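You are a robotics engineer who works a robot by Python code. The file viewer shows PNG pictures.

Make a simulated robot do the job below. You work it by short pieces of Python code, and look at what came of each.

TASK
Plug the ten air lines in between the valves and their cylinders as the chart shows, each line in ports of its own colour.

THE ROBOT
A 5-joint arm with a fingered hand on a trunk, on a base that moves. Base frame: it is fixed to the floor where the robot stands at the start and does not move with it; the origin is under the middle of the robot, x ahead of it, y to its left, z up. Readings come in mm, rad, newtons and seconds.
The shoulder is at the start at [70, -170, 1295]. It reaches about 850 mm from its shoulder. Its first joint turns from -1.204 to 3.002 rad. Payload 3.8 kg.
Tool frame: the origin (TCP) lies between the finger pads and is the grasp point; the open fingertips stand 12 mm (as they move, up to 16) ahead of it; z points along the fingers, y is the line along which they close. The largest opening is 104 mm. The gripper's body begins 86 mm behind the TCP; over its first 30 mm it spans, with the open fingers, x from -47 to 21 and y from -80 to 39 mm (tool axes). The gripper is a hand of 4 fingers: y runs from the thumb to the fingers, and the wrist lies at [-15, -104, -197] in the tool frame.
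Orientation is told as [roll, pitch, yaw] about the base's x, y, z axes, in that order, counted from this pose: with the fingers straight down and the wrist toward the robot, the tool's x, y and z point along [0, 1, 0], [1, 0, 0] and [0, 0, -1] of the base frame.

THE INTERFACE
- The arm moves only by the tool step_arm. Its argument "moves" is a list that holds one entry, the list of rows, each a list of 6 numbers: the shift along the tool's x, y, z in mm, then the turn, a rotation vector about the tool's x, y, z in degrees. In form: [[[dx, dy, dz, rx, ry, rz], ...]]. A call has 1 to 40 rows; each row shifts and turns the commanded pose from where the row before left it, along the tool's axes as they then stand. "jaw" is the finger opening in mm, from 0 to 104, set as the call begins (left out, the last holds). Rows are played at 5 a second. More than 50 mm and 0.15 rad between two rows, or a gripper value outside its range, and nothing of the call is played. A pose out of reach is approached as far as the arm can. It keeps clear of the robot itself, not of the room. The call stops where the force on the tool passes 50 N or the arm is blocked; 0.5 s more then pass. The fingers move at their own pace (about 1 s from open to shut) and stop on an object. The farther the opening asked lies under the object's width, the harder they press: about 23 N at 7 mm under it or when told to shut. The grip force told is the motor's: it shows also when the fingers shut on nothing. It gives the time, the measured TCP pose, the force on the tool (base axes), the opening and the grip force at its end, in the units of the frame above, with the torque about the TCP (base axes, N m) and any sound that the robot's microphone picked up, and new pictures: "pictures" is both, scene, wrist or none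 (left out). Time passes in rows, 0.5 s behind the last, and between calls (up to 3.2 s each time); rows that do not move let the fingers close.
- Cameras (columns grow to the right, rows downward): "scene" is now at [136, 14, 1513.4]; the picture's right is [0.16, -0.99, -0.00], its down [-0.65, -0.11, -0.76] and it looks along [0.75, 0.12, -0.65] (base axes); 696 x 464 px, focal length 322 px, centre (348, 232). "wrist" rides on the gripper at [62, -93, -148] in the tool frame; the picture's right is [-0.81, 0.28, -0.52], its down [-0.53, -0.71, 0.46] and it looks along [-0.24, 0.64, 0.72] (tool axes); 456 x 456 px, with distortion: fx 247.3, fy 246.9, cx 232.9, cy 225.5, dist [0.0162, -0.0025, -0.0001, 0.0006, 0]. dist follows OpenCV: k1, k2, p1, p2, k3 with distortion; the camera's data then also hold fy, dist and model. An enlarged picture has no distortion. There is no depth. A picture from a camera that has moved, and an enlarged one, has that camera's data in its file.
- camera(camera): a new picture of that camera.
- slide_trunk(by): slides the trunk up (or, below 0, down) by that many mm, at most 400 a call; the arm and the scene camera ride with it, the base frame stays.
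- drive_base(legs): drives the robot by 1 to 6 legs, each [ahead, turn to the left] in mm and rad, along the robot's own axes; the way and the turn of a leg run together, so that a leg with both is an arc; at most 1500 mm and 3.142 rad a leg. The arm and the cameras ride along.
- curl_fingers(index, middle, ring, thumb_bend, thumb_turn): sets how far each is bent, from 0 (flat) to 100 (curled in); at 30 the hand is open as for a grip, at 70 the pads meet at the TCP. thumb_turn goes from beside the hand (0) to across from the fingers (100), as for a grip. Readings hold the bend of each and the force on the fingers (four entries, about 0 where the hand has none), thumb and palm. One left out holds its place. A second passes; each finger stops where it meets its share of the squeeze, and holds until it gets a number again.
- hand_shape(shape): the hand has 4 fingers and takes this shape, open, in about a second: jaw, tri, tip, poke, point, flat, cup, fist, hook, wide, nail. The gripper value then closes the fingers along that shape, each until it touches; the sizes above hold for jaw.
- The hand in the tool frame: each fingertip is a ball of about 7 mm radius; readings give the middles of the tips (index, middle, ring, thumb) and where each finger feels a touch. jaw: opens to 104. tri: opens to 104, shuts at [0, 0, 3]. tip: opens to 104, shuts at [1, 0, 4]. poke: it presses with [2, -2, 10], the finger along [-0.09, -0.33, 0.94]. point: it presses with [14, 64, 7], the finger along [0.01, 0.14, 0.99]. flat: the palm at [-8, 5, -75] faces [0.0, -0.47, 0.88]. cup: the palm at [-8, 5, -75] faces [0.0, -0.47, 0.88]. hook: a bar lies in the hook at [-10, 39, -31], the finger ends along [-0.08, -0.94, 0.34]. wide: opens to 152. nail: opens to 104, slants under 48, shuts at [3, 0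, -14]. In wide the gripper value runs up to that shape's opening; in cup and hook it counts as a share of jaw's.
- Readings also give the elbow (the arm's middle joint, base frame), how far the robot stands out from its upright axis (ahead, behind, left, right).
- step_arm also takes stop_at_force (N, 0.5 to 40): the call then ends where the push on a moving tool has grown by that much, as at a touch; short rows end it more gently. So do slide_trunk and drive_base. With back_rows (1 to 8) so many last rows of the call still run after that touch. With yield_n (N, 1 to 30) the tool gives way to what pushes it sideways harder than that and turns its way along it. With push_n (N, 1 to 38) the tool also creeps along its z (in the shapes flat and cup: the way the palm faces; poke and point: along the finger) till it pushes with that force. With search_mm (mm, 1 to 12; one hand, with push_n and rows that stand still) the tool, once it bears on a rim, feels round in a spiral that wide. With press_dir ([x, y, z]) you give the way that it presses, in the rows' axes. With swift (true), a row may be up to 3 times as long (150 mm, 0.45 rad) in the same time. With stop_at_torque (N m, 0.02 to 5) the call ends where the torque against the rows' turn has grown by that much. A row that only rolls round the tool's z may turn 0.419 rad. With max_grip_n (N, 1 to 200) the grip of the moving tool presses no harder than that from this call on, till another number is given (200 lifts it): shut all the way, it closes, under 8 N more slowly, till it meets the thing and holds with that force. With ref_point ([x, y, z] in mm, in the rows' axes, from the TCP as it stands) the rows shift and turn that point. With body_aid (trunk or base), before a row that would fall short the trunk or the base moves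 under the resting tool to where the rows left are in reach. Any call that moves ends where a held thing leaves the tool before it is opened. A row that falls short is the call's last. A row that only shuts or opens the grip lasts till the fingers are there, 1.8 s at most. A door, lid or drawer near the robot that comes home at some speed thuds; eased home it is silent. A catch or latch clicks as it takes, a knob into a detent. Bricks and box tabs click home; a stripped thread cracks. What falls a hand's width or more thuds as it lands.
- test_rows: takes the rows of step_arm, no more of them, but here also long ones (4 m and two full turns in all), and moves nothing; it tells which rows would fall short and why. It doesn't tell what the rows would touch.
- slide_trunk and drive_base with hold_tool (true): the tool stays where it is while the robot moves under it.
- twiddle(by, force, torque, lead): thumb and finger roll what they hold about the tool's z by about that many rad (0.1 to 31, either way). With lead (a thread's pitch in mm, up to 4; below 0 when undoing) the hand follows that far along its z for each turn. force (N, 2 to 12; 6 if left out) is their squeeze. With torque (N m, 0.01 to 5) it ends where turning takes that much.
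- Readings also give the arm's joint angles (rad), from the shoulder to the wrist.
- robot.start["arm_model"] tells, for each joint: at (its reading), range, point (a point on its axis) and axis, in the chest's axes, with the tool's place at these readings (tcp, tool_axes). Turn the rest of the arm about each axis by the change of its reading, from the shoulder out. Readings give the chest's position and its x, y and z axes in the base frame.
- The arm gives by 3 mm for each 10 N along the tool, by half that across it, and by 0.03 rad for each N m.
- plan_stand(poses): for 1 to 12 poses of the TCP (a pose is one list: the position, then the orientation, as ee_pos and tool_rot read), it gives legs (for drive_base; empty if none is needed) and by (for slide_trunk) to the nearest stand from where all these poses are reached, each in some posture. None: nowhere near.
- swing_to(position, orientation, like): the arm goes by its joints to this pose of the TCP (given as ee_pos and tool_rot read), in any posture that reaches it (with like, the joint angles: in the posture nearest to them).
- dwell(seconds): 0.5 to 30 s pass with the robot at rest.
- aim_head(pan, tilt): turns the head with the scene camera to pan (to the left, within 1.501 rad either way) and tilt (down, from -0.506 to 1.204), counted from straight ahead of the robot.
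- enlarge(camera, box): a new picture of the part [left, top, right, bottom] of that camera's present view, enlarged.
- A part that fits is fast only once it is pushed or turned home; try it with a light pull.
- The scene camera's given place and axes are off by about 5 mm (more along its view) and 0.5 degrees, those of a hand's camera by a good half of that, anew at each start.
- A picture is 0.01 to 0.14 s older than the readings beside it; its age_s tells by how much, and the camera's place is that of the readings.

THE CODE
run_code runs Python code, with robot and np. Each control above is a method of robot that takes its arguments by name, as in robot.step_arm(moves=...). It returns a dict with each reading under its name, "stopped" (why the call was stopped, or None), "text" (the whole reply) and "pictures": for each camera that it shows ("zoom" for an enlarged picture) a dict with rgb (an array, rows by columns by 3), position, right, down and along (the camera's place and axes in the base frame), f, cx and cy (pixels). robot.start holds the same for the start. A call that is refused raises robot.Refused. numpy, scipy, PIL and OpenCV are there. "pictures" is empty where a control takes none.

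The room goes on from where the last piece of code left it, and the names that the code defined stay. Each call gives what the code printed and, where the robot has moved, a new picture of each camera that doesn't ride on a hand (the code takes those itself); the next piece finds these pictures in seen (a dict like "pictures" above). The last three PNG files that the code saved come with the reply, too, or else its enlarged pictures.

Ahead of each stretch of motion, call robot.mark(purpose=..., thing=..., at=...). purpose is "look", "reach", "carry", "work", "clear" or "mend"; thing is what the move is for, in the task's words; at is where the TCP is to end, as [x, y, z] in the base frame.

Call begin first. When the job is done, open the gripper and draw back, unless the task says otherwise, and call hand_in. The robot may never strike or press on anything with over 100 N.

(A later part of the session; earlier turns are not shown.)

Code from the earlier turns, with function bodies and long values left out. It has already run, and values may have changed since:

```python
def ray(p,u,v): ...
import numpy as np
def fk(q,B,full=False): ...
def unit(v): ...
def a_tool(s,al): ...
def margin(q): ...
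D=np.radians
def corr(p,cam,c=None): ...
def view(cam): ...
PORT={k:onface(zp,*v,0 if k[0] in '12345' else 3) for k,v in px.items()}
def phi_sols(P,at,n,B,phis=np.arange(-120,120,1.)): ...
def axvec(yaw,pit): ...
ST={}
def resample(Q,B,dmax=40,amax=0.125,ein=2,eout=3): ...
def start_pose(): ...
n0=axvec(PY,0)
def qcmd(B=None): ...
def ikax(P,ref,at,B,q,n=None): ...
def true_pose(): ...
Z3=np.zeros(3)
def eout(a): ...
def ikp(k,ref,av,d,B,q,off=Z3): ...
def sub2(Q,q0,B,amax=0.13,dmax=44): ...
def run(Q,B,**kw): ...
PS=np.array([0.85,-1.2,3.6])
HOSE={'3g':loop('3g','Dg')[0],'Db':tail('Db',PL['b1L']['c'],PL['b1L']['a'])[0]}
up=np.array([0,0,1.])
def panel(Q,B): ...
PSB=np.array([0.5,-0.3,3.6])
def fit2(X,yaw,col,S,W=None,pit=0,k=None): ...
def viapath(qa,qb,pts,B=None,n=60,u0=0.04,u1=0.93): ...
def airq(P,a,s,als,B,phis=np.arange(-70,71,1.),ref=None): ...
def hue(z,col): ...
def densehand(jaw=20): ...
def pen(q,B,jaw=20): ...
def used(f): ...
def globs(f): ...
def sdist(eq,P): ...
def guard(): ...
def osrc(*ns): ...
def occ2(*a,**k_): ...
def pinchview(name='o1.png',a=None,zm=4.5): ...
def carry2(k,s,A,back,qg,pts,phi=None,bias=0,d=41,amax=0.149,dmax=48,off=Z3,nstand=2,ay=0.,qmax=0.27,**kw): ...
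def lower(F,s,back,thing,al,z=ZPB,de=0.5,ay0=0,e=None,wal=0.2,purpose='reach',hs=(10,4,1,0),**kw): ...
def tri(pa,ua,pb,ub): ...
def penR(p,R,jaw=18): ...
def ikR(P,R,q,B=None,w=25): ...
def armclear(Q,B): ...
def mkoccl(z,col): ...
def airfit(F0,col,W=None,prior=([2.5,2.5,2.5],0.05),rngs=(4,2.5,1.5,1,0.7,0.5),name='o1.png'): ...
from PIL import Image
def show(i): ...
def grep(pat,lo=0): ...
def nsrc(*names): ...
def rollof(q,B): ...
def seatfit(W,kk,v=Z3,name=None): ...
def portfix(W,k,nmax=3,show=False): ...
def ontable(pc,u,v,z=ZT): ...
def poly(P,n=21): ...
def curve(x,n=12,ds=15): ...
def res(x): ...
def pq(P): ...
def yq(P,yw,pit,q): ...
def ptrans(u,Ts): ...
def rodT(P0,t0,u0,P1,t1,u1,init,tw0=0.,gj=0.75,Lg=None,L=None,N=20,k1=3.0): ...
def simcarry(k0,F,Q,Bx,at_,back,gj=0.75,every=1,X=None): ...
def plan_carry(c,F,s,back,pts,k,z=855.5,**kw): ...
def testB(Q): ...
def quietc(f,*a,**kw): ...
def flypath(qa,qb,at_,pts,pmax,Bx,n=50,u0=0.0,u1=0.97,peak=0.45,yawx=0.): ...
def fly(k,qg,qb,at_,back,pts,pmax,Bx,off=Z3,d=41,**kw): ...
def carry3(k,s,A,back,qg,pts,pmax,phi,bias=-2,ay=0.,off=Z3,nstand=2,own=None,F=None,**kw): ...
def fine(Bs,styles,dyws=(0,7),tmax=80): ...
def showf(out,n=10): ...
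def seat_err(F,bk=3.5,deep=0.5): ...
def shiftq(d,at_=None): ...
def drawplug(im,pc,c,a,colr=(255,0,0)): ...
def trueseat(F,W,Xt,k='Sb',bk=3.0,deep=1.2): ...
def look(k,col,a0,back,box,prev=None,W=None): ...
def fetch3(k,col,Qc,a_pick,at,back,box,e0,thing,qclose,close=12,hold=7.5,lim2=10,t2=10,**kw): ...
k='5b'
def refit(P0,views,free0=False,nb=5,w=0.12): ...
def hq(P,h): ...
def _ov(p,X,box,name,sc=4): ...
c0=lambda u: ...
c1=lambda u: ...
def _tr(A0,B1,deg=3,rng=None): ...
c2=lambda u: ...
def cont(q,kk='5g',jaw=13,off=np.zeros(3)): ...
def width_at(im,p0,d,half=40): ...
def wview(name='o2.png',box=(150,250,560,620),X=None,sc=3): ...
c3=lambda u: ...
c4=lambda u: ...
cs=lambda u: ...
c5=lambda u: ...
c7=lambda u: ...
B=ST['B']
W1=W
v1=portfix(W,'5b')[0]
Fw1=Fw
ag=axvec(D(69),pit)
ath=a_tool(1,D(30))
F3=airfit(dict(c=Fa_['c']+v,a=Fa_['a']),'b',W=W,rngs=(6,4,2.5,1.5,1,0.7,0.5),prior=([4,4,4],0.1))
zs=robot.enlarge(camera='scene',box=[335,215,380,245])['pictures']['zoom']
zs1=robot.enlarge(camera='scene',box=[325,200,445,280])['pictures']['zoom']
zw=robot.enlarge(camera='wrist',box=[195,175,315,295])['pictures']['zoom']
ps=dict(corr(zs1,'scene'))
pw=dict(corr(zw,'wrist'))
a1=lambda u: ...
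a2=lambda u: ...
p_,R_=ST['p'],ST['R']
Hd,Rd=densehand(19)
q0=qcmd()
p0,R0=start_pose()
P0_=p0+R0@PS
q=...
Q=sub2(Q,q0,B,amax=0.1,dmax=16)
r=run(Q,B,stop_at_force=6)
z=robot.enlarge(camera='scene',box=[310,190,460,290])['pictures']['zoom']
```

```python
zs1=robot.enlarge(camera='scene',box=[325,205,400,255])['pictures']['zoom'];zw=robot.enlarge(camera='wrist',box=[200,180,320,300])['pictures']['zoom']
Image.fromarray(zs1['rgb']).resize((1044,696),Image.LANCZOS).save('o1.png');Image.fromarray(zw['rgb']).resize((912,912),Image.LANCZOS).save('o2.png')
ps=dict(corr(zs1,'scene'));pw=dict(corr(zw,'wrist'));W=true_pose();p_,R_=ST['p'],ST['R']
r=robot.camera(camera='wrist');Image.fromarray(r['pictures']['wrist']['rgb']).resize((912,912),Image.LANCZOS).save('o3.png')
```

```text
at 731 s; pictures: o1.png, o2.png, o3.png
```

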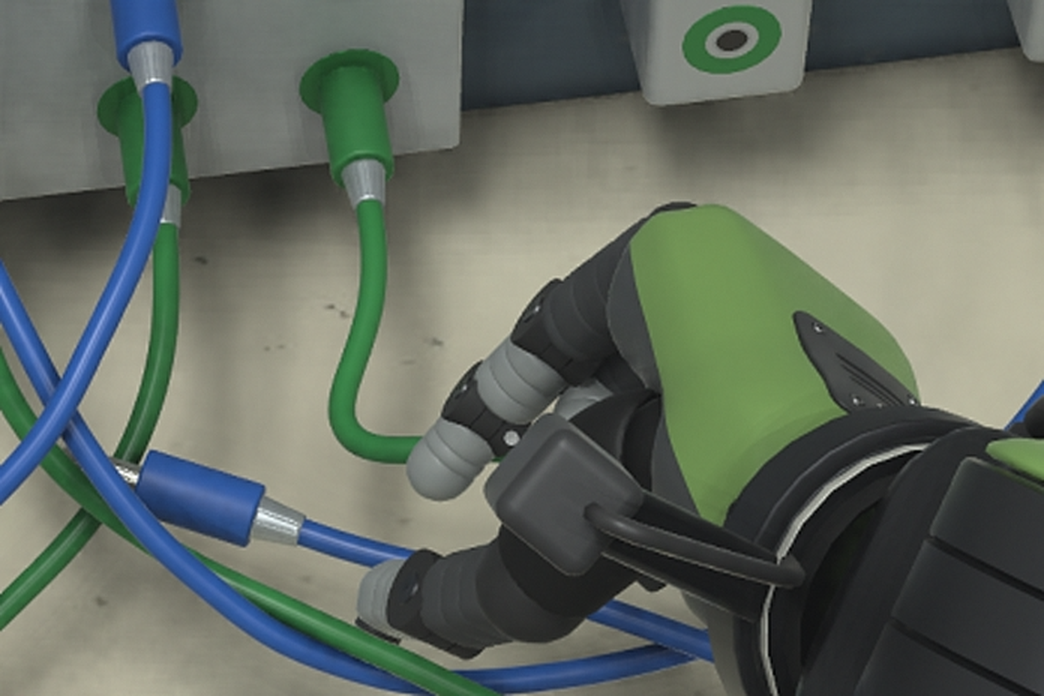

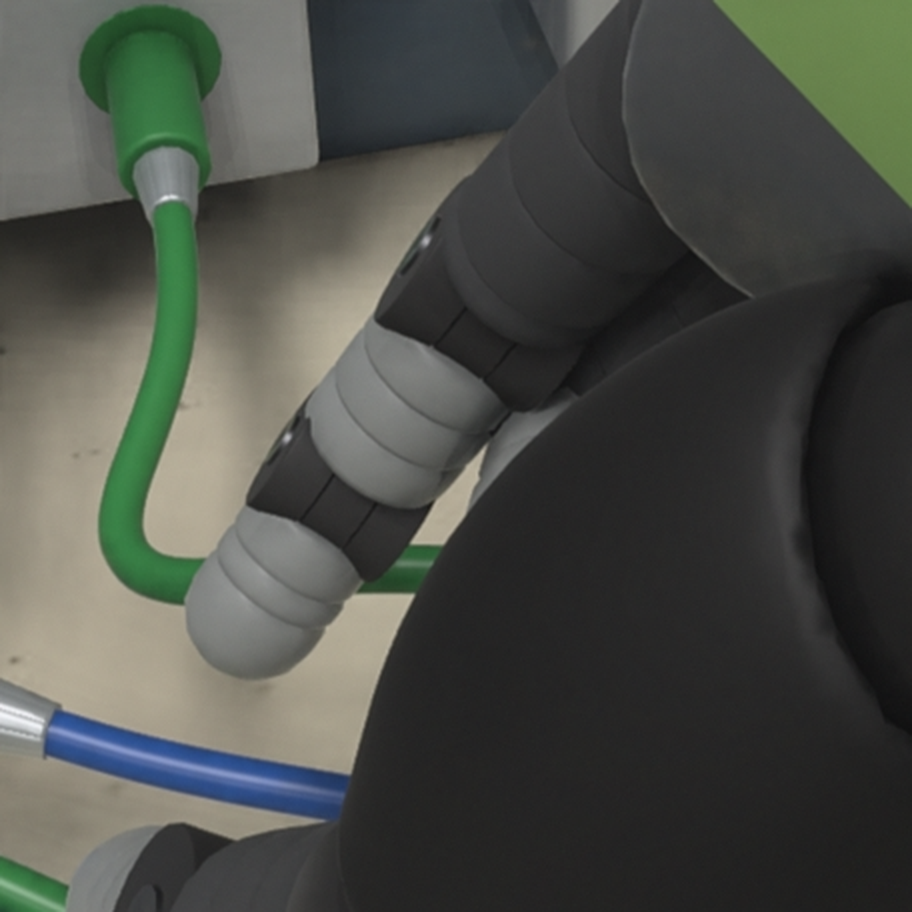

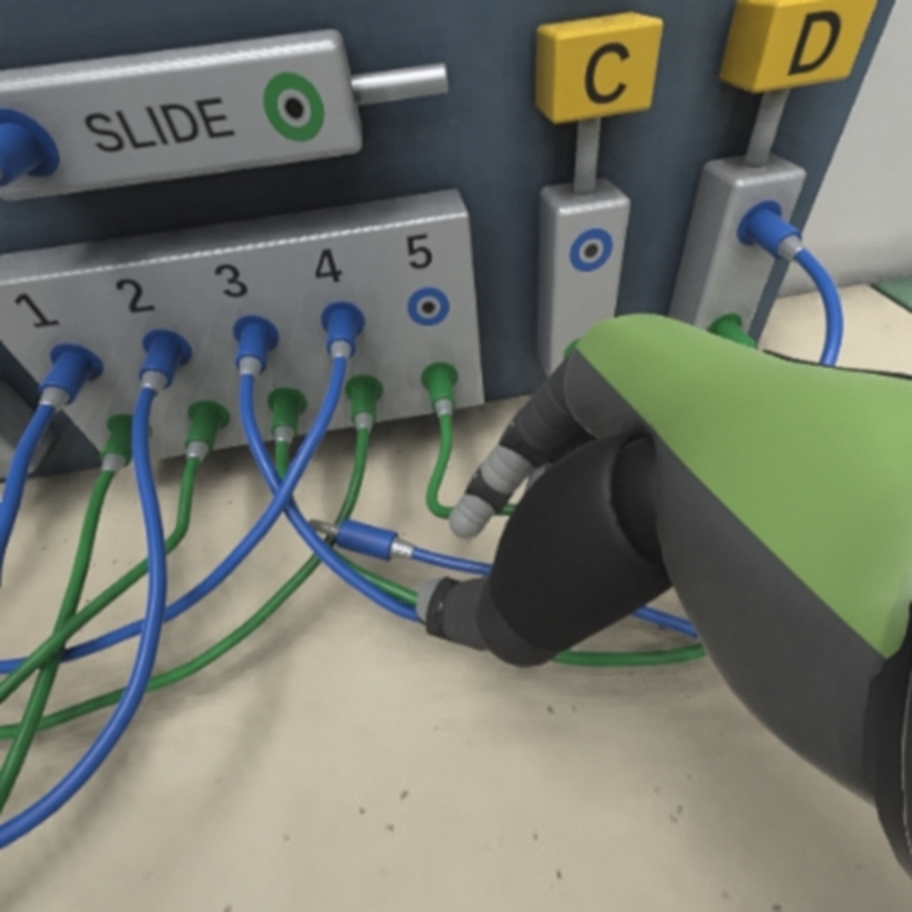

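```python
a1=lambda u:np.array(u)*zs1['rgb'].shape[1]/1044-0.5
for nm,ua,ub in (('ferr',(369,203),(172,203)),('b1',(367,320),(172,340)),('bend',(343,410),(121,520)),('b2',(385,448),(165,578)),('b3',(415,449),(215,580)),('blueferr',(303,532),(52,734))):
    X_,d_=tri(ps,a1(ua),pw,a2(ub));print(nm,X_.round(1),round(d_,1),(R_.T@(X_-p_)).round())
o_,d_=ray(pw,*a2((400,570)));print([(o_+t_*d_).round() for t_ in (215,230,245)])
S=view('scene');F=fit2(np.array([856,58,895.]),72,'b',S,W,pit=8,k='5b');v,n=portfix(W,'5b',show=True);F5=airfit(dict(c=F['c']+v,a=F['a']),'b',W=W,name='o2.png')
o1_=np.array(corr(W1,'wrist')['position']);print(Fw1['c']-v1,F3['c']-[0.1,0.7,-0.2],F5['c']-v)
```

```text
ferr [922.5  16.2 908.5] 0.8 [ 13. 102.  52.]
b1 [885.2  18.8 916.3] 4.3 [ 9. 66. 39.]
bend [871.9  26.8 900.1] 0.2 [ 2. 51. 53.]
b2 [846.4  20.1 919.8] 0.2 [ 2. 30. 28.]
b3 [842.2  14.3 924.1] 0.6 [-1. 28. 20.]
blueferr [845.6  37.5 892.8] 0.3 [-2. 22. 59.]
[array([845.,  -6., 918.]), array([854.,  -7., 906.]), array([863.,  -8., 894.])]
c [854.5  59.2 895.7] yaw 71.1 pit 11.3 n [120, 157] med [0.12, 0.06]
   portfix [ 0.4 -0.5 -0.2] [('5b', [0.0, -0.5, 0.0]), ('Cb', [-0.1, -0.3, -0.0]), ('Sg', [0.1, -0.6, -0.2])]
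c [855.   59.3 894.7] yaw 71.2 pit 11.4 n [131] med [0.07] moved [ 0.1  0.6 -0.8] tip z 900.9 e [ 0.5  1.2 -2.1] | alpha 26.6 out 52.0 along 43.6 y 24.1 ay -2.3
[857.211  56.155 894.691] [855.156  59.832 894.258] [854.645  59.809 894.966]
at 731 s; pictures: o1.png, o2.png
```

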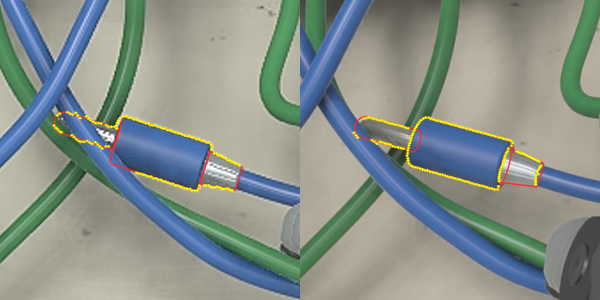

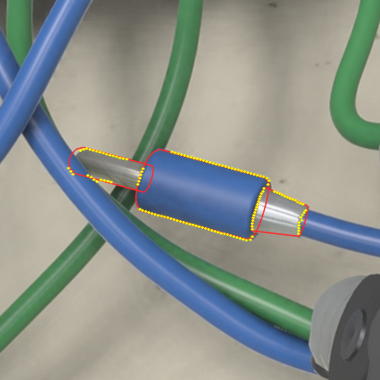

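```python
HOSE['5g']=poly([(922,16,907),(900,15,907),(882,20,905),(866,26,903),(856,15,906),(853,-7,907),(845,-40,903),(830,-80,893)])
Xt=np.array([854.7,59.6,894.8]);at_w=axvec(D(71.2),D(11.3));ath=a_tool(1,D(24));ag=axvec(D(70),D(11.3));Pg=Xt-3.2*at_w
al_,ph,qgr=min(airq(Pg,ag,1,(24,),B,phis=np.arange(-40,41,1.),ref=PSB),key=lambda x:abs(x[1]));p,R=fk(qgr,B);e=np.array([0.3,2.2,-0.2]);dn=R@eout(ath);rt=unit(np.cross(ag,up));print(ph,dn.round(2),qgr.round(2),pen(qgr,B,19))
print([(round(ph_),q_.round(2),panel([ikp(k,PSB,ath,24,B,q_,Z3)],B).round(),margin(q_)) for ph_,q_ in phi_sols(PORT['5b']-41*n0,ath,n0,B)])
qhv=ikax(Pg-11*dn-7*ag+1.5*rt-e,PSB,ath,B,qgr,ag);q0=qcmd()
Q=sub2(resample(viapath(q0,qhv,[(835,38,945),(849,49,928)],u0=0.05,u1=0.85),B,amax=0.14,dmax=20,ein=2,eout=2),q0,B,amax=0.148,dmax=49)
print(len(Q),panel(Q,B).round(),[pen(q,B,19) for q in Q[-4:]],testB(Q))
robot.mark(purpose='mend',thing='fallen blue plug of line V5–C: reach for its body',at=fk(qhv,B)[0].round().tolist());r=run(Q,B)
W=true_pose();v,n=portfix(W,'5b',show=True);pW8=wview(box=(100,160,600,660),sc=2)
F3=airfit(dict(c=Xt+v,a=at_w),'b',W=W,rngs=(4,2.5,1.5,1,0.7,0.5),prior=([3,3,3],0.05));G3,d=trueseat(F3,W,Xt,k='5b')
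```

```text
-2.0 [ 0.11  0.17 -0.98] [ 0.01  0.51  1.1  -0.34  1.5 ] {'3g': -10, '4g': 7, '3b': -8, '5g': -10}
[(19, array([ 0.44,  0.51,  0.93, -1.27,  2.25]), array([14.]), np.float64(0.7378382336563383))]
7 [106.  98.  86.  75.  70.  69.  69.] [{}, {'3g': 10, '3b': 4}, {'3g': 0, '3b': 1, '5g': 1}, {'3g': -2, '3b': 0, '5g': -3}] every row is in reach
  t 733.1 F [-0.1  1.   0. ] w 19.2 g 0.2 stop None heard None
   portfix [0.3 0.3 0.5] [('5b', [0.3, 0.3, 0.5]), ('Cb', [0.3, 0.3, 0.5])]
c [856.6  60.2 893.7] yaw 71.2 pit 12.8 n [89] med [0.05] moved [ 1.5  0.3 -1.5] tip z 900.6 e [1.1 2.2 0.4] | alpha 22.7 out 11.3 along 9.2 y -0.2 ay -1.0
   shift -2.1 miss 0.5   seat error out 12.4 along 7.4 y -1.7
at 733 s; pictures: scene, o2.png, o1.png
```

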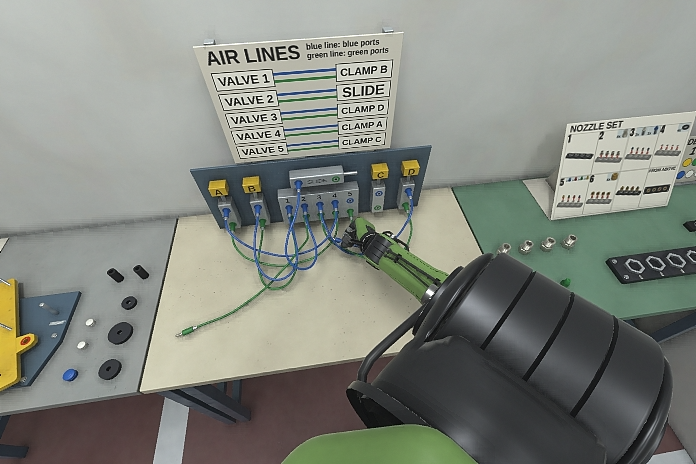

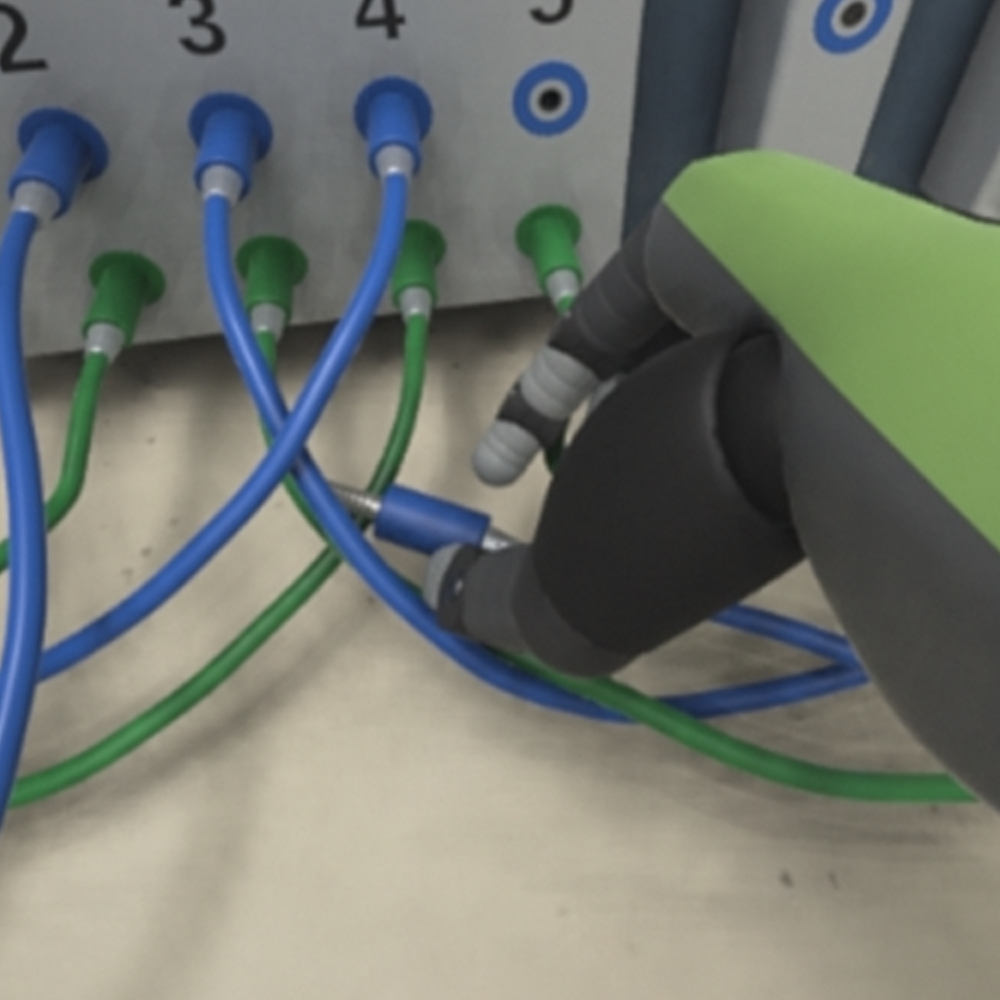

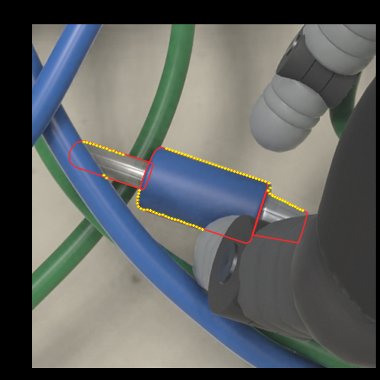

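```python
Xt=Xt+0.4*(F3['c']-v-Xt);G3,d=trueseat(F3,W,Xt,k='5b',bk=3.0,deep=1.2)
d=d+np.array([0,0.6,0]);q1=shiftq(d);qm=shiftq(d*0.55);Q=np.array([qm,q1]);print(pen(q1,B,19))
robot.mark(purpose='mend',thing='fallen blue plug of line V5–C: grip its body',at=fk(q1,B)[0].round().tolist());r=run(Q,B,stop_at_force=5)
W=true_pose();v,n=portfix(W,'5b',show=True);pW8=wview(box=(100,160,600,660),sc=2)
F4=airfit(dict(c=Xt+v,a=at_w),'b',W=W,rngs=(4,2.5,1.5,1,0.7,0.5),prior=([2.5,2.5,2.5],0.03));G4,d=trueseat(F4,W,Xt,k='5b');print(r['fingertips'],r['finger forces'])
```

```text
shift -1.3 miss 0.3   seat error out 13.2 along 7.4 y -1.3
{'3g': -10, '4g': 9, '3b': -7, '5g': -11}
  t 734.0 F [0.7 0.8 1.9] w 19.0 g 0.0 stop None heard None
   portfix [-0.   0.1  0.9] [('5b', [0.4, 0.2, 0.8]), ('Cb', [0.2, -0.1, 0.8])]
c [854.7  62.7 891.4] yaw 79.0 pit 7.1 n [32] med [0.25] moved [-0.6  2.8 -3.7] tip z 895.3 e [-0.5  2.   0.7] | alpha 27.4 out 0.8 along 4.1 y -0.5 ay -9.3
   shift -2.8 miss 3.7   seat error out 1.2 along 2.5 y -1.6
[[0.4, 16.0, 4.4], [-9.1, -4.3, -47.3], [-25.4, -7.5, -55.2], [-0.8, -17.1, 2.8]] [0.0, 0.0, 0.0, 0.0, 0.3, 0.0]
at 734 s; pictures: scene, o2.png, o1.png
```

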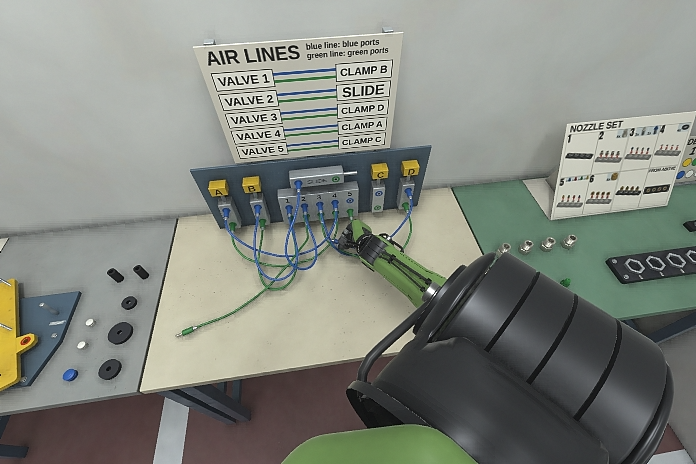

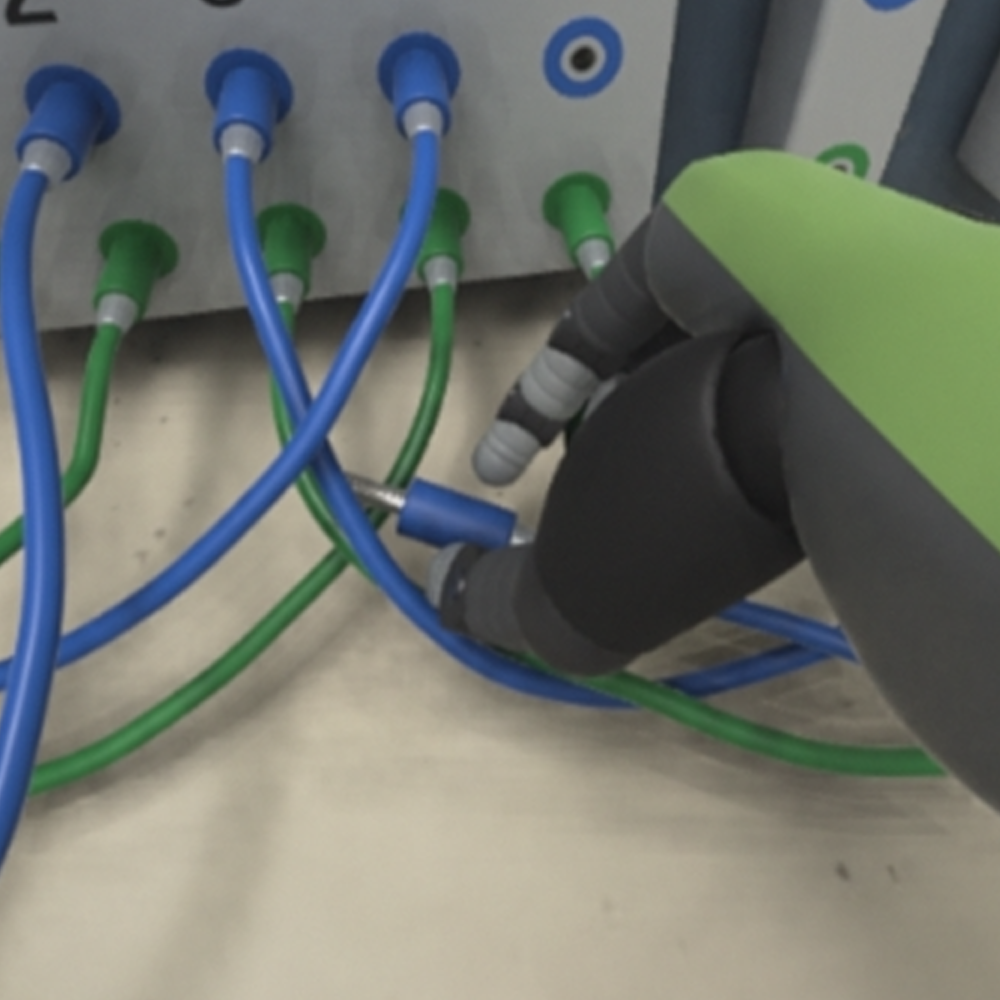

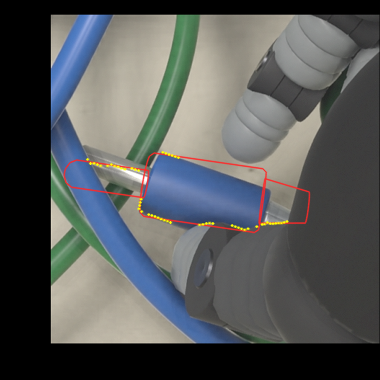

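```python
o_=np.array(corr(W,'wrist')['position']);best=[]
for dz in (-4,-8,-12):
    F4=airfit(dict(c=Xt+v+[1,0,dz],a=at_w),'b',W=W,rngs=(6,4,2.5,1.5,1,0.7,0.5),prior=([5,5,5],0.1),name='o%d.png'%(1+(-dz)//4-1));best.append(F4)
```

```text
c [855.1  63.  888. ] yaw 71.7 pit 15.0 n [84] med [0.05] moved [-1.2  3.1 -3.1] tip z 896.0 e [-0.5  2.   0.7] | alpha 20.4 out 4.7 along 3.4 y -0.4 ay -1.6
c [855.3  63.  887.7] yaw 71.6 pit 14.9 n [82] med [0.05] moved [-1.   3.1  0.6] tip z 895.7 e [-0.5  2.   0.7] | alpha 20.5 out 5.0 along 3.5 y -0.2 ay -1.6
c [855.4  63.1 887.5] yaw 72.0 pit 15.4 n [83] med [0.05] moved [-0.8  3.2  4.4] tip z 895.7 e [-0.5  2.   0.7] | alpha 19.9 out 5.3 along 3.5 y -0.1 ay -1.9
at 734 s; pictures: o1.png, o2.png, o3.png
```

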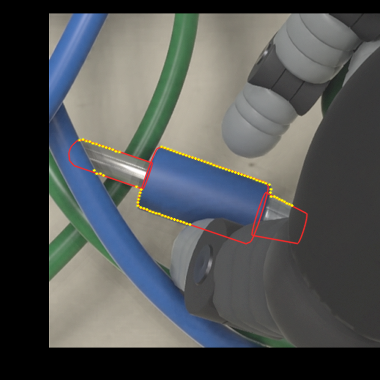

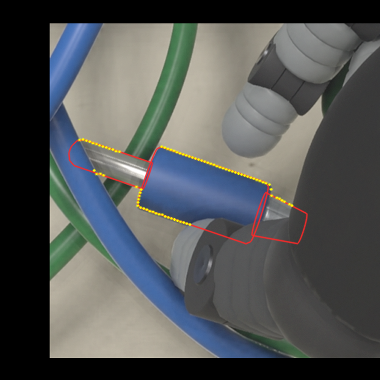

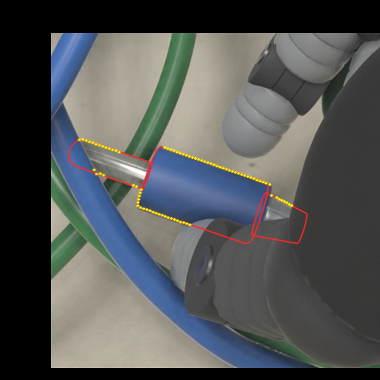

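```python
F4=best[1];G4=dict(F4);d=seat_err(F4,3.0,1.2);p,R=start_pose();ag=axvec(D(70),D(17))
q1=ikax(p+R@(PSB+d+4.0*eout(ath)+[0,0.8,0]),PSB,ath,B,qcmd(),ag);q0=qcmd();Q=np.array([(q0+q1)/2,q1]);print(q1.round(2),(fk(q1,B)[0]-p).round(1))
robot.mark(purpose='mend',thing='fallen blue plug of line V5–C: grip its body',at=fk(q1,B)[0].round().tolist());r=run(Q,B,stop_at_force=5)
W=true_pose();v,n=portfix(W,'5b',show=True);pW8=wview(box=(100,160,600,660),sc=2)
F5=airfit(dict(c=F4['c']+[0.5,1,-5],a=axvec(D(71.6),D(17))),'b',W=W,rngs=(6,4,2.5,1.5,1,0.7,0.5),prior=([5,5,5],0.1));d=seat_err(F5,3,1.2);print(r['fingertips'],r['finger forces'])
```

```text
seat error out 8.1 along 1.7 y -0.8
[ 0.05  0.49  0.95 -0.14  1.53] [  2.    3.8 -11.6]
  t 735.0 F [-0.5 -0.3  1.7] w 20.0 g 0.1 stop None heard None
   portfix [-0.   0.4  0.3] [('5b', [0.2, 0.4, 0.3]), ('Cb', [0.1, 0.2, 0.2]), ('Cg', [0.2, 0.3, 0.1])]
c [858.   64.4 881.2] yaw 79.2 pit 26.4 n [106] med [0.06] moved [ 2.2  0.4 -1.6] tip z 894.9 e [-0.7  2.5  1.4] | alpha 14.1 out 1.0 along 1.3 y 1.8 ay -8.1
   seat error out 4.2 along -0.6 y 1.5
[[0.4, 16.0, 4.4], [-9.1, -4.3, -47.3], [-25.4, -7.5, -55.2], [0.5, -15.9, 2.2]] [0.1, 0.0, 0.0, 0.0, 0.2, 0.0]
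at 735 s; pictures: scene, o2.png, o1.png
```

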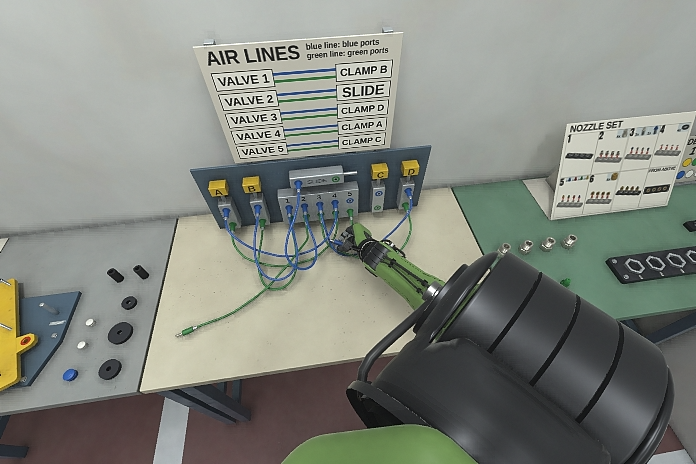

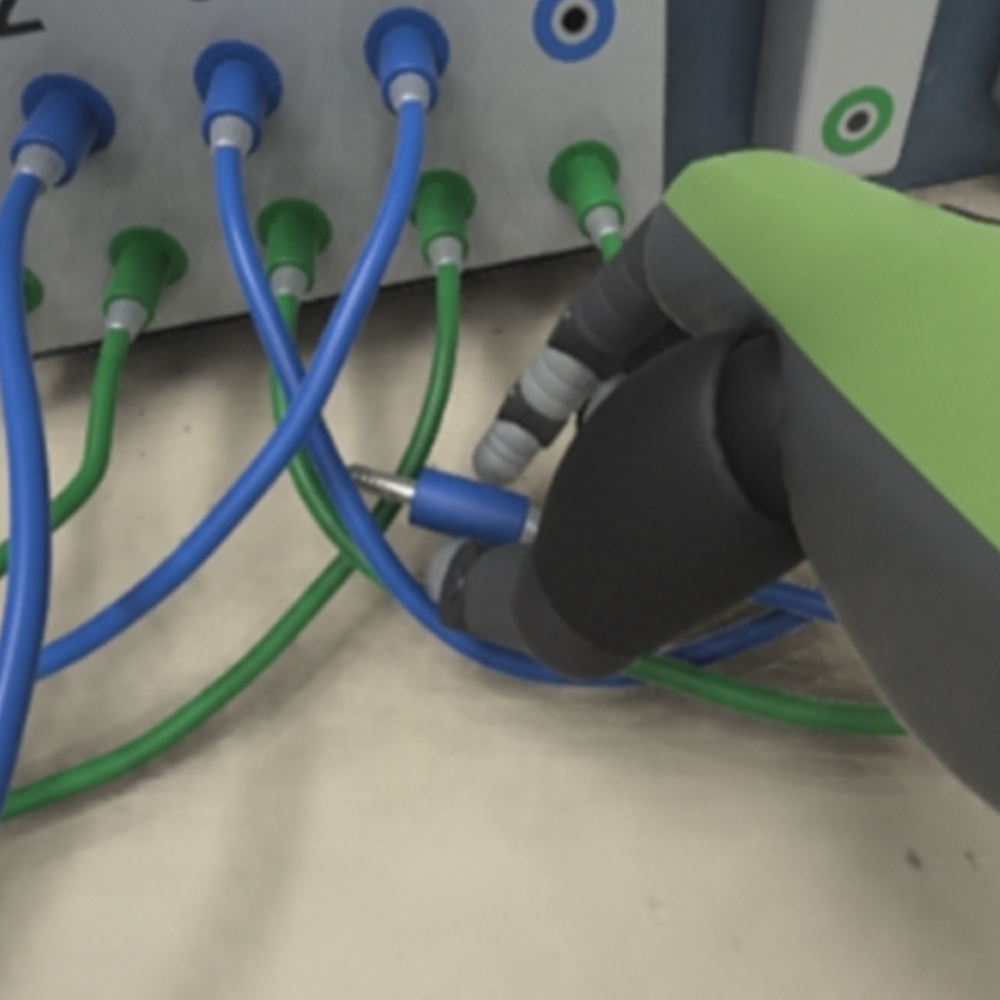

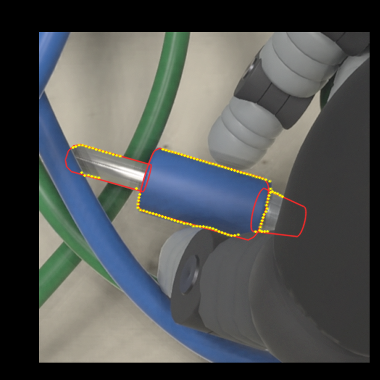

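```python
S=view('scene');F6=fit2(F5['c']-v,76,'b',S,W,pit=22,k='5b');Image.open('o1.png').resize((1200,600)).save('o3.png')
pinchview('o1.png',ath,5.5)
F7=airfit(dict(c=F5['c']+[-1,0,2],a=axvec(D(73),D(19))),'b',W=W,rngs=(2.5,1.5,1,0.7,0.5),prior=([3,3,3],0.1),name='o2.png');d=seat_err(F7,3,1.2)
for al in (10,14,18,22): a_=a_tool(1,D(al));print(al,[(round(ph_),q_.round(2),panel([ikp(k,PSB,a_,23,B,q_,Z3)],B).round(),round(margin(q_),2)) for ph_,q_ in phi_sols(PORT['5b']-41*n0,a_,n0,B)])
```

```text
c [858.3  63.5 880.7] yaw 76.9 pit 23.3 n [99, 113] med [0.12, 0.06]
c [857.6  64.4 881.6] yaw 78.5 pit 25.5 n [100] med [0.07] moved [ 0.7 -0.  -1.6] tip z 894.9 e [-0.7  2.5  1.4] | alpha 15.0 out 0.5 along 1.4 y 1.6 ay -7.6
   seat error out 3.7 along -0.5 y 1.2
10 [(17, array([ 0.68,  0.51,  0.57, -1.3 ,  1.99]), array([10.]), np.float64(0.54))]
14 [(17, array([ 0.59,  0.51,  0.71, -1.32,  2.07]), array([14.]), np.float64(0.68))]
18 [(18, array([ 0.52,  0.51,  0.82, -1.3 ,  2.14]), array([14.]), np.float64(0.7))]
22 [(19, array([ 0.46,  0.52,  0.9 , -1.28,  2.21]), array([14.]), np.float64(0.73))]
at 735 s; pictures: o3.png, o1.png, o2.png
```

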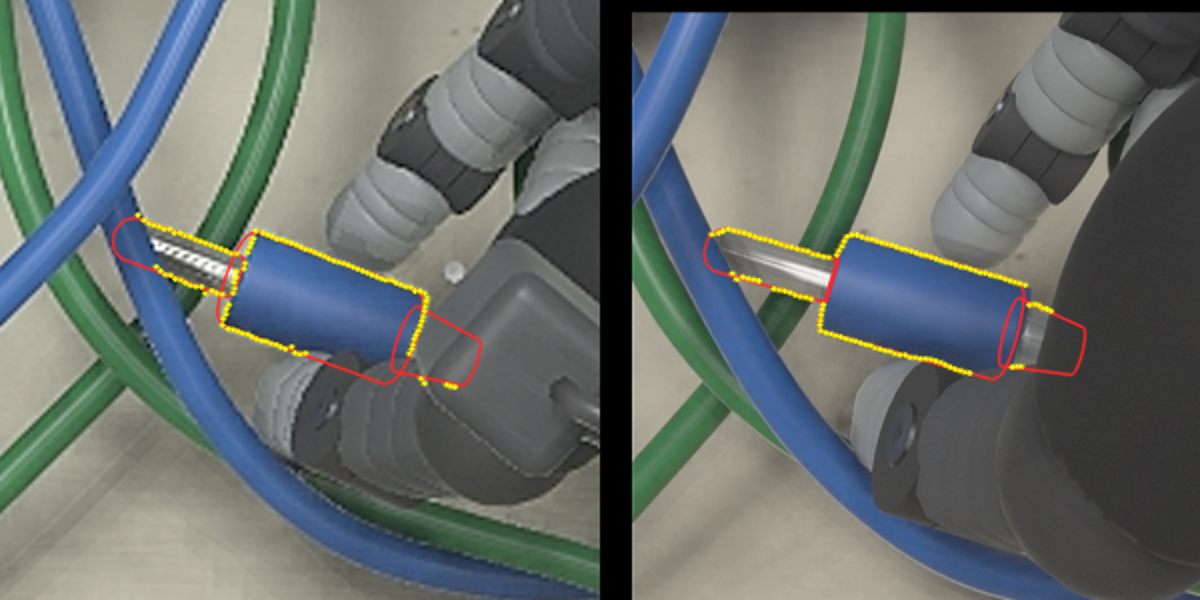

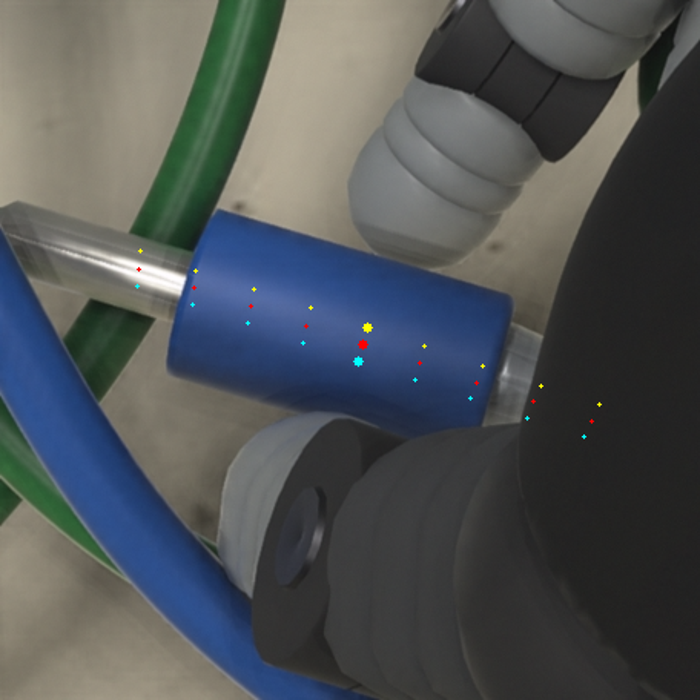

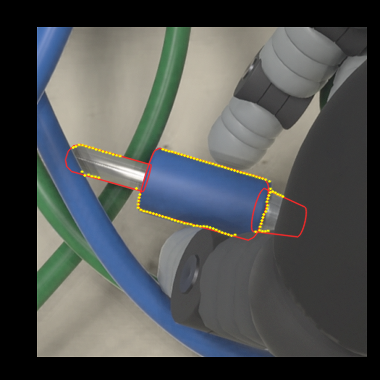

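```python
aq=unit(F5['at']*[1,0,1]);p,R=start_pose();q1=ikax(p+R@(PSB+7.5*eout(aq)+1.2*aq+[0,1.2,0]),PSB,ath,B,qcmd(),axvec(D(72),D(17)));print(q1.round(2),(fk(q1,B)[0]-p).round(1))
robot.mark(purpose='mend',thing='fallen blue plug of line V5–C: grip its body',at=fk(q1,B)[0].round().tolist());r=run(np.array([q1]),B,stop_at_force=5)
W=true_pose();v,n=portfix(W,'5b',show=True);pW8=wview(box=(100,160,600,660),sc=2)
F8=airfit(dict(c=F5['c']+[1,1,-3],a=F5['a']),'b',W=W,rngs=(5,4,2.5,1.5,1,0.7,0.5),prior=([4,4,4],0.1));d=seat_err(F8,3,1.2);print(r['fingertips'],r['finger forces'])
```

```text
[ 0.08  0.47  0.87 -0.07  1.48] [ 3.   3.6 -6.1]
  t 735.8 F [-0.7 -0.8  4.3] w 19.4 g 0.1 stop None heard None
   portfix [0.2 0.1 1.4] [('5b', [0.5, 0.2, 1.4]), ('Cb', [0.3, -0.0, 1.4])]
c [858.4  64.4 879.9] yaw 78.2 pit 26.6 n [95] med [0.06] moved [-0.5 -1.1  1.7] tip z 893.8 e [-0.1  2.2  4.1] | alpha 14.2 out -2.9 along -1.2 y 0.3 ay -4.9
   seat error out 0.3 along -3.1 y -0.4
[[0.4, 16.0, 4.4], [-9.1, -4.3, -47.3], [-25.4, -7.5, -55.2], [1.0, -16.8, 3.0]] [0.0, 0.0, 0.1, 0.0, 0.1, 0.1]
at 736 s; pictures: scene, o2.png, o1.png
```

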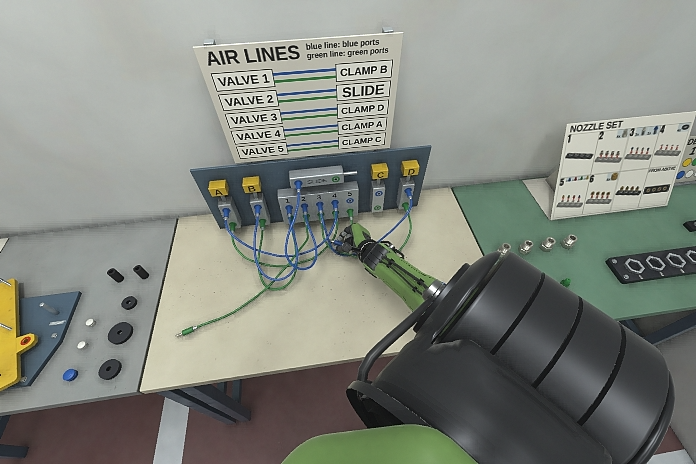

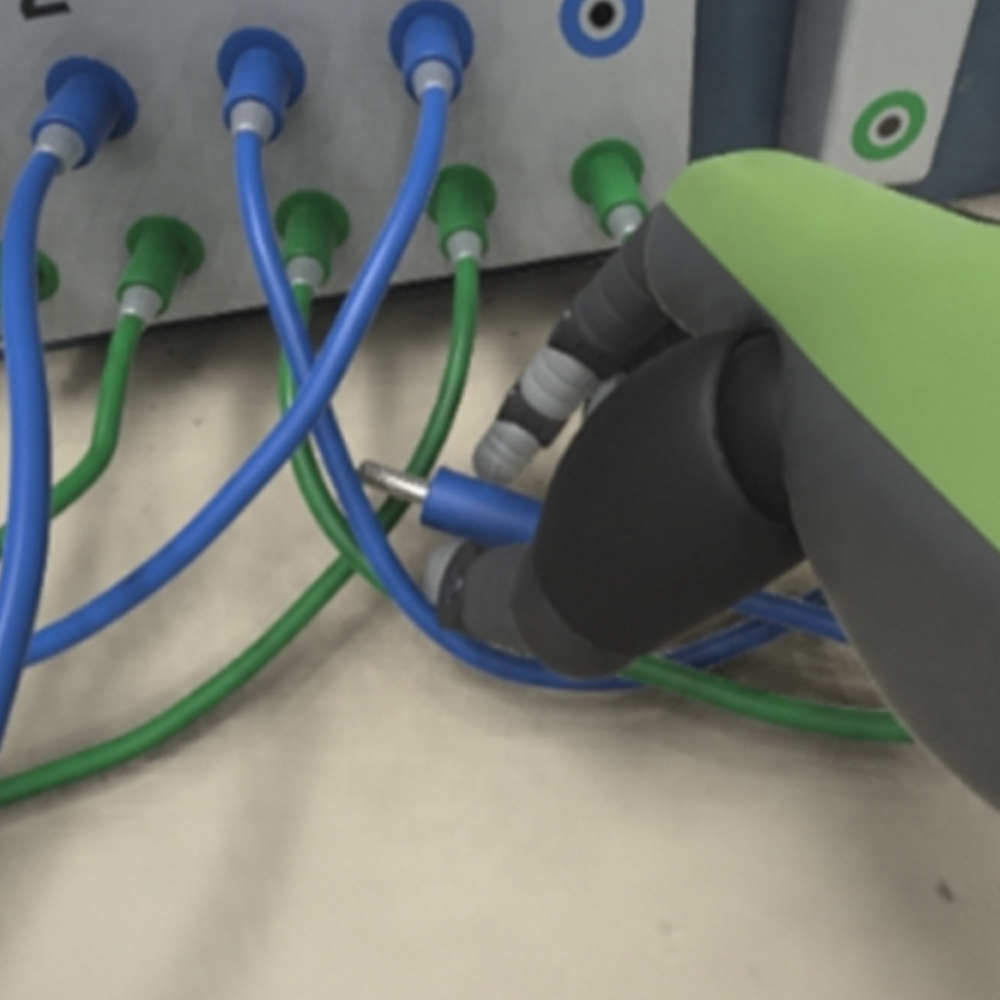

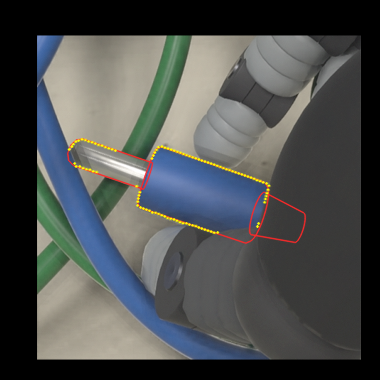

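```python
qg=qcmd();th='blue line V5–C, valve end';robot.mark(purpose='mend',thing='fallen blue plug of line V5–C: grip its body',at=fk(qg,B)[0].round().tolist())
r=run(np.array([qg,qg]),B,jaw=8,max_grip_n=12);print(r['fingertips'],r['finger forces'])
W=true_pose();F9=airfit(F8,'b',W=W,rngs=(4,2.5,1.5,1,0.7,0.5),prior=([3,3,3],0.1));d=seat_err(F9,0,0)
```

```text
t 737.1 F [-0.7  0.3  1.1] w 8.2 g 6.6 stop None heard None
[[1.6, 8.2, 3.3], [-8.4, -3.9, -49.4], [-24.6, -6.5, -56.4], [0.9, -6.9, 1.6]] [0.1, 0.0, 0.1, 0.0, 0.2, 0.0]
c [865.1  60.9 883. ] yaw 82.5 pit 25.0 n [35] med [0.15] moved [ 6.7 -3.5  3.1] tip z 896.1 e [-0.7  2.7  1. ] | alpha 14.9 out -8.5 along -1.4 y 8.9 ay -8.8
   seat error out -6.5 along -0.3 y 8.1
at 737 s; pictures: scene, o1.png
```

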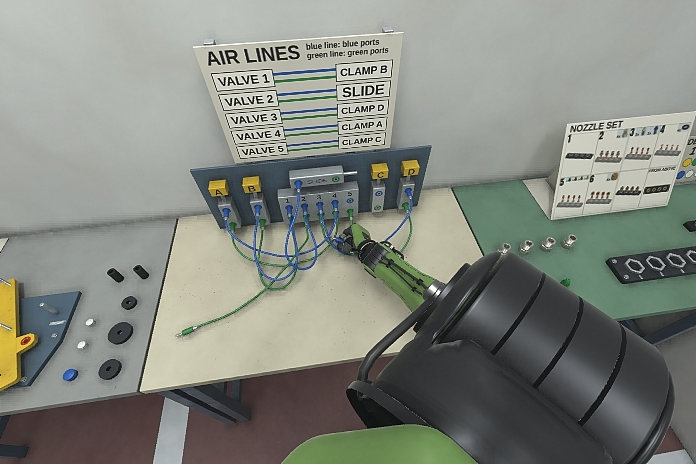

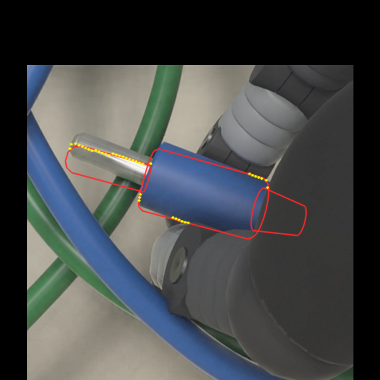

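```python
print(ST['r']['text'][:700]);R_=ST['R'];cand=[]
for dd in (6,9,12):
    c_=ST['p']+R_@(PSB-dd*eout(aq)+[0,1.5,0]);G_=airfit(dict(c=c_,a=R_@aq),'b',W=W,rngs=(6,4,2.5,1.5,1,0.7,0.5),prior=([4,4,4],0.15),name='o%d.png'%(dd//3-1));print(G_['ct'].round(1));cand.append(G_)
```

```text
clock: 737.1
ee_pos: [856.6, 61.0, 877.9]
tool_rot: [0.719, -0.074, -0.334]
contact_force: [-0.7, 0.3, 1.1]
torque: [-0.01, 0.03, -0.02]
gripper_width: 8.2
grasp_force: 6.6
shape: tip
bend: [70.0, 94.0, 96.0, 68.0, 100.0]
finger forces: [0.1, 0.0, 0.1, 0.0, 0.2, 0.0]
fingertips: [[1.6, 8.2, 3.3], [-8.4, -3.9, -49.4], [-24.6, -6.5, -56.4], [0.9, -6.9, 1.6]]
joint angles: [0.08, 0.471, 0.0, 0.878, 0.0, -0.068, 1.487]
elbow: [481.2, -108.1, 1173.8]
joints allow a turn about the tool's z of: [0.349, 0.0]
trunk travel left (down, up): [-926.0, 14.0]
robot x, y, heading: [176.2, 49.6, 0.732]
stands out: [533.0, 272.0, 309.0, 520.0]
chest position: [173.6, 46.9, 1472.0]
chest axes: [[0.7415, 0.6709
c [866.7  62.2 882.9] yaw 84.0 pit 33.0 n [83] med [0.07] moved [ 8.  -0.2  1.4] tip z 899.8 e [-0.7  2.7  1. ] | alpha 6.8 out -7.3 along 1.0 y 9.9 ay -8.7
[ 4.4  8.9 -1.2]
c [861.3  62.1 889.1] yaw 78.4 pit 28.3 n [74] med [0.06] moved [3.3 0.9 4.8] tip z 903.7 e [-0.7  2.7  1. ] | alpha 12.3 out -14.1 along 2.8 y 5.3 ay -4.8
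[ 7.2  4.3 -7.3]
c [860.5  61.6 889.7] yaw 75.1 pit 24.9 n [70] med [0.06] moved [3.  1.7 2.8] tip z 902.8 e [-0.7  2.7  1. ] | alpha 16.0 out -15.3 along 1.9 y 4.7 ay -2.2
[ 7.2  3.7 -8.3]
at 738 s; pictures: o1.png, o2.png, o3.png
```

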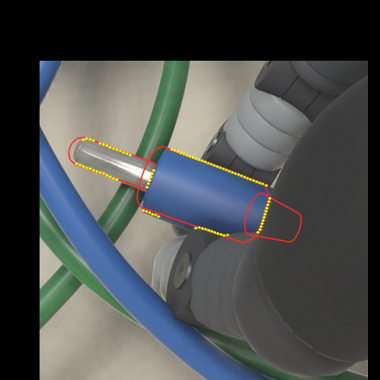

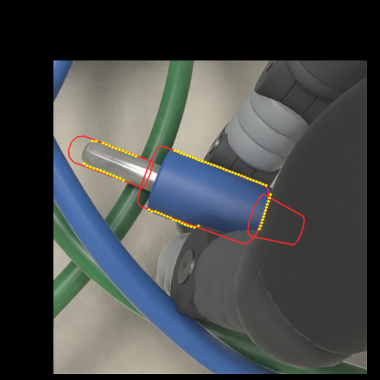

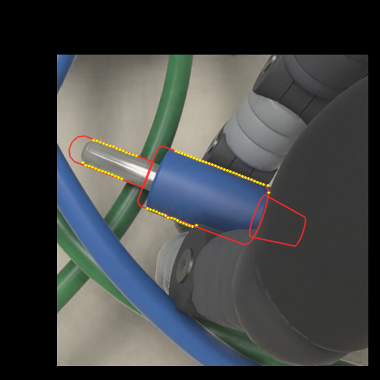

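```python
G0=cand[1];F9=airfit(dict(c=G0['c']-3.8*G0['a'],a=G0['a']),'b',W=W,rngs=(3,2,1.5,1,0.7,0.5),prior=([3,3,3],0.15),name='o1.png');print(F9['ct'].round(1),F9['at'].round(2))
z=robot.enlarge(camera='wrist',box=[185,220,275,310])['pictures']['zoom'];Image.fromarray(z['rgb']).resize((900,900),Image.LANCZOS).save('o2.png')
z=robot.enlarge(camera='scene',box=[325,225,370,255])['pictures']['zoom'];Image.fromarray(z['rgb']).resize((1044,696),Image.LANCZOS).save('o3.png')
```

```text
c [863.8  62.2 886.4] yaw 88.5 pit 37.1 n [71] med [0.06] moved [ 3.1  3.4 -0.9] tip z 905.1 e [-0.7  2.7  1. ] | alpha 1.9 out -10.5 along 3.2 y 7.4 ay -11.4
[ 6.1  6.4 -4.6] [ 0.98 -0.2   0.03]
at 738 s; pictures: o1.png, o2.png, o3.png
```

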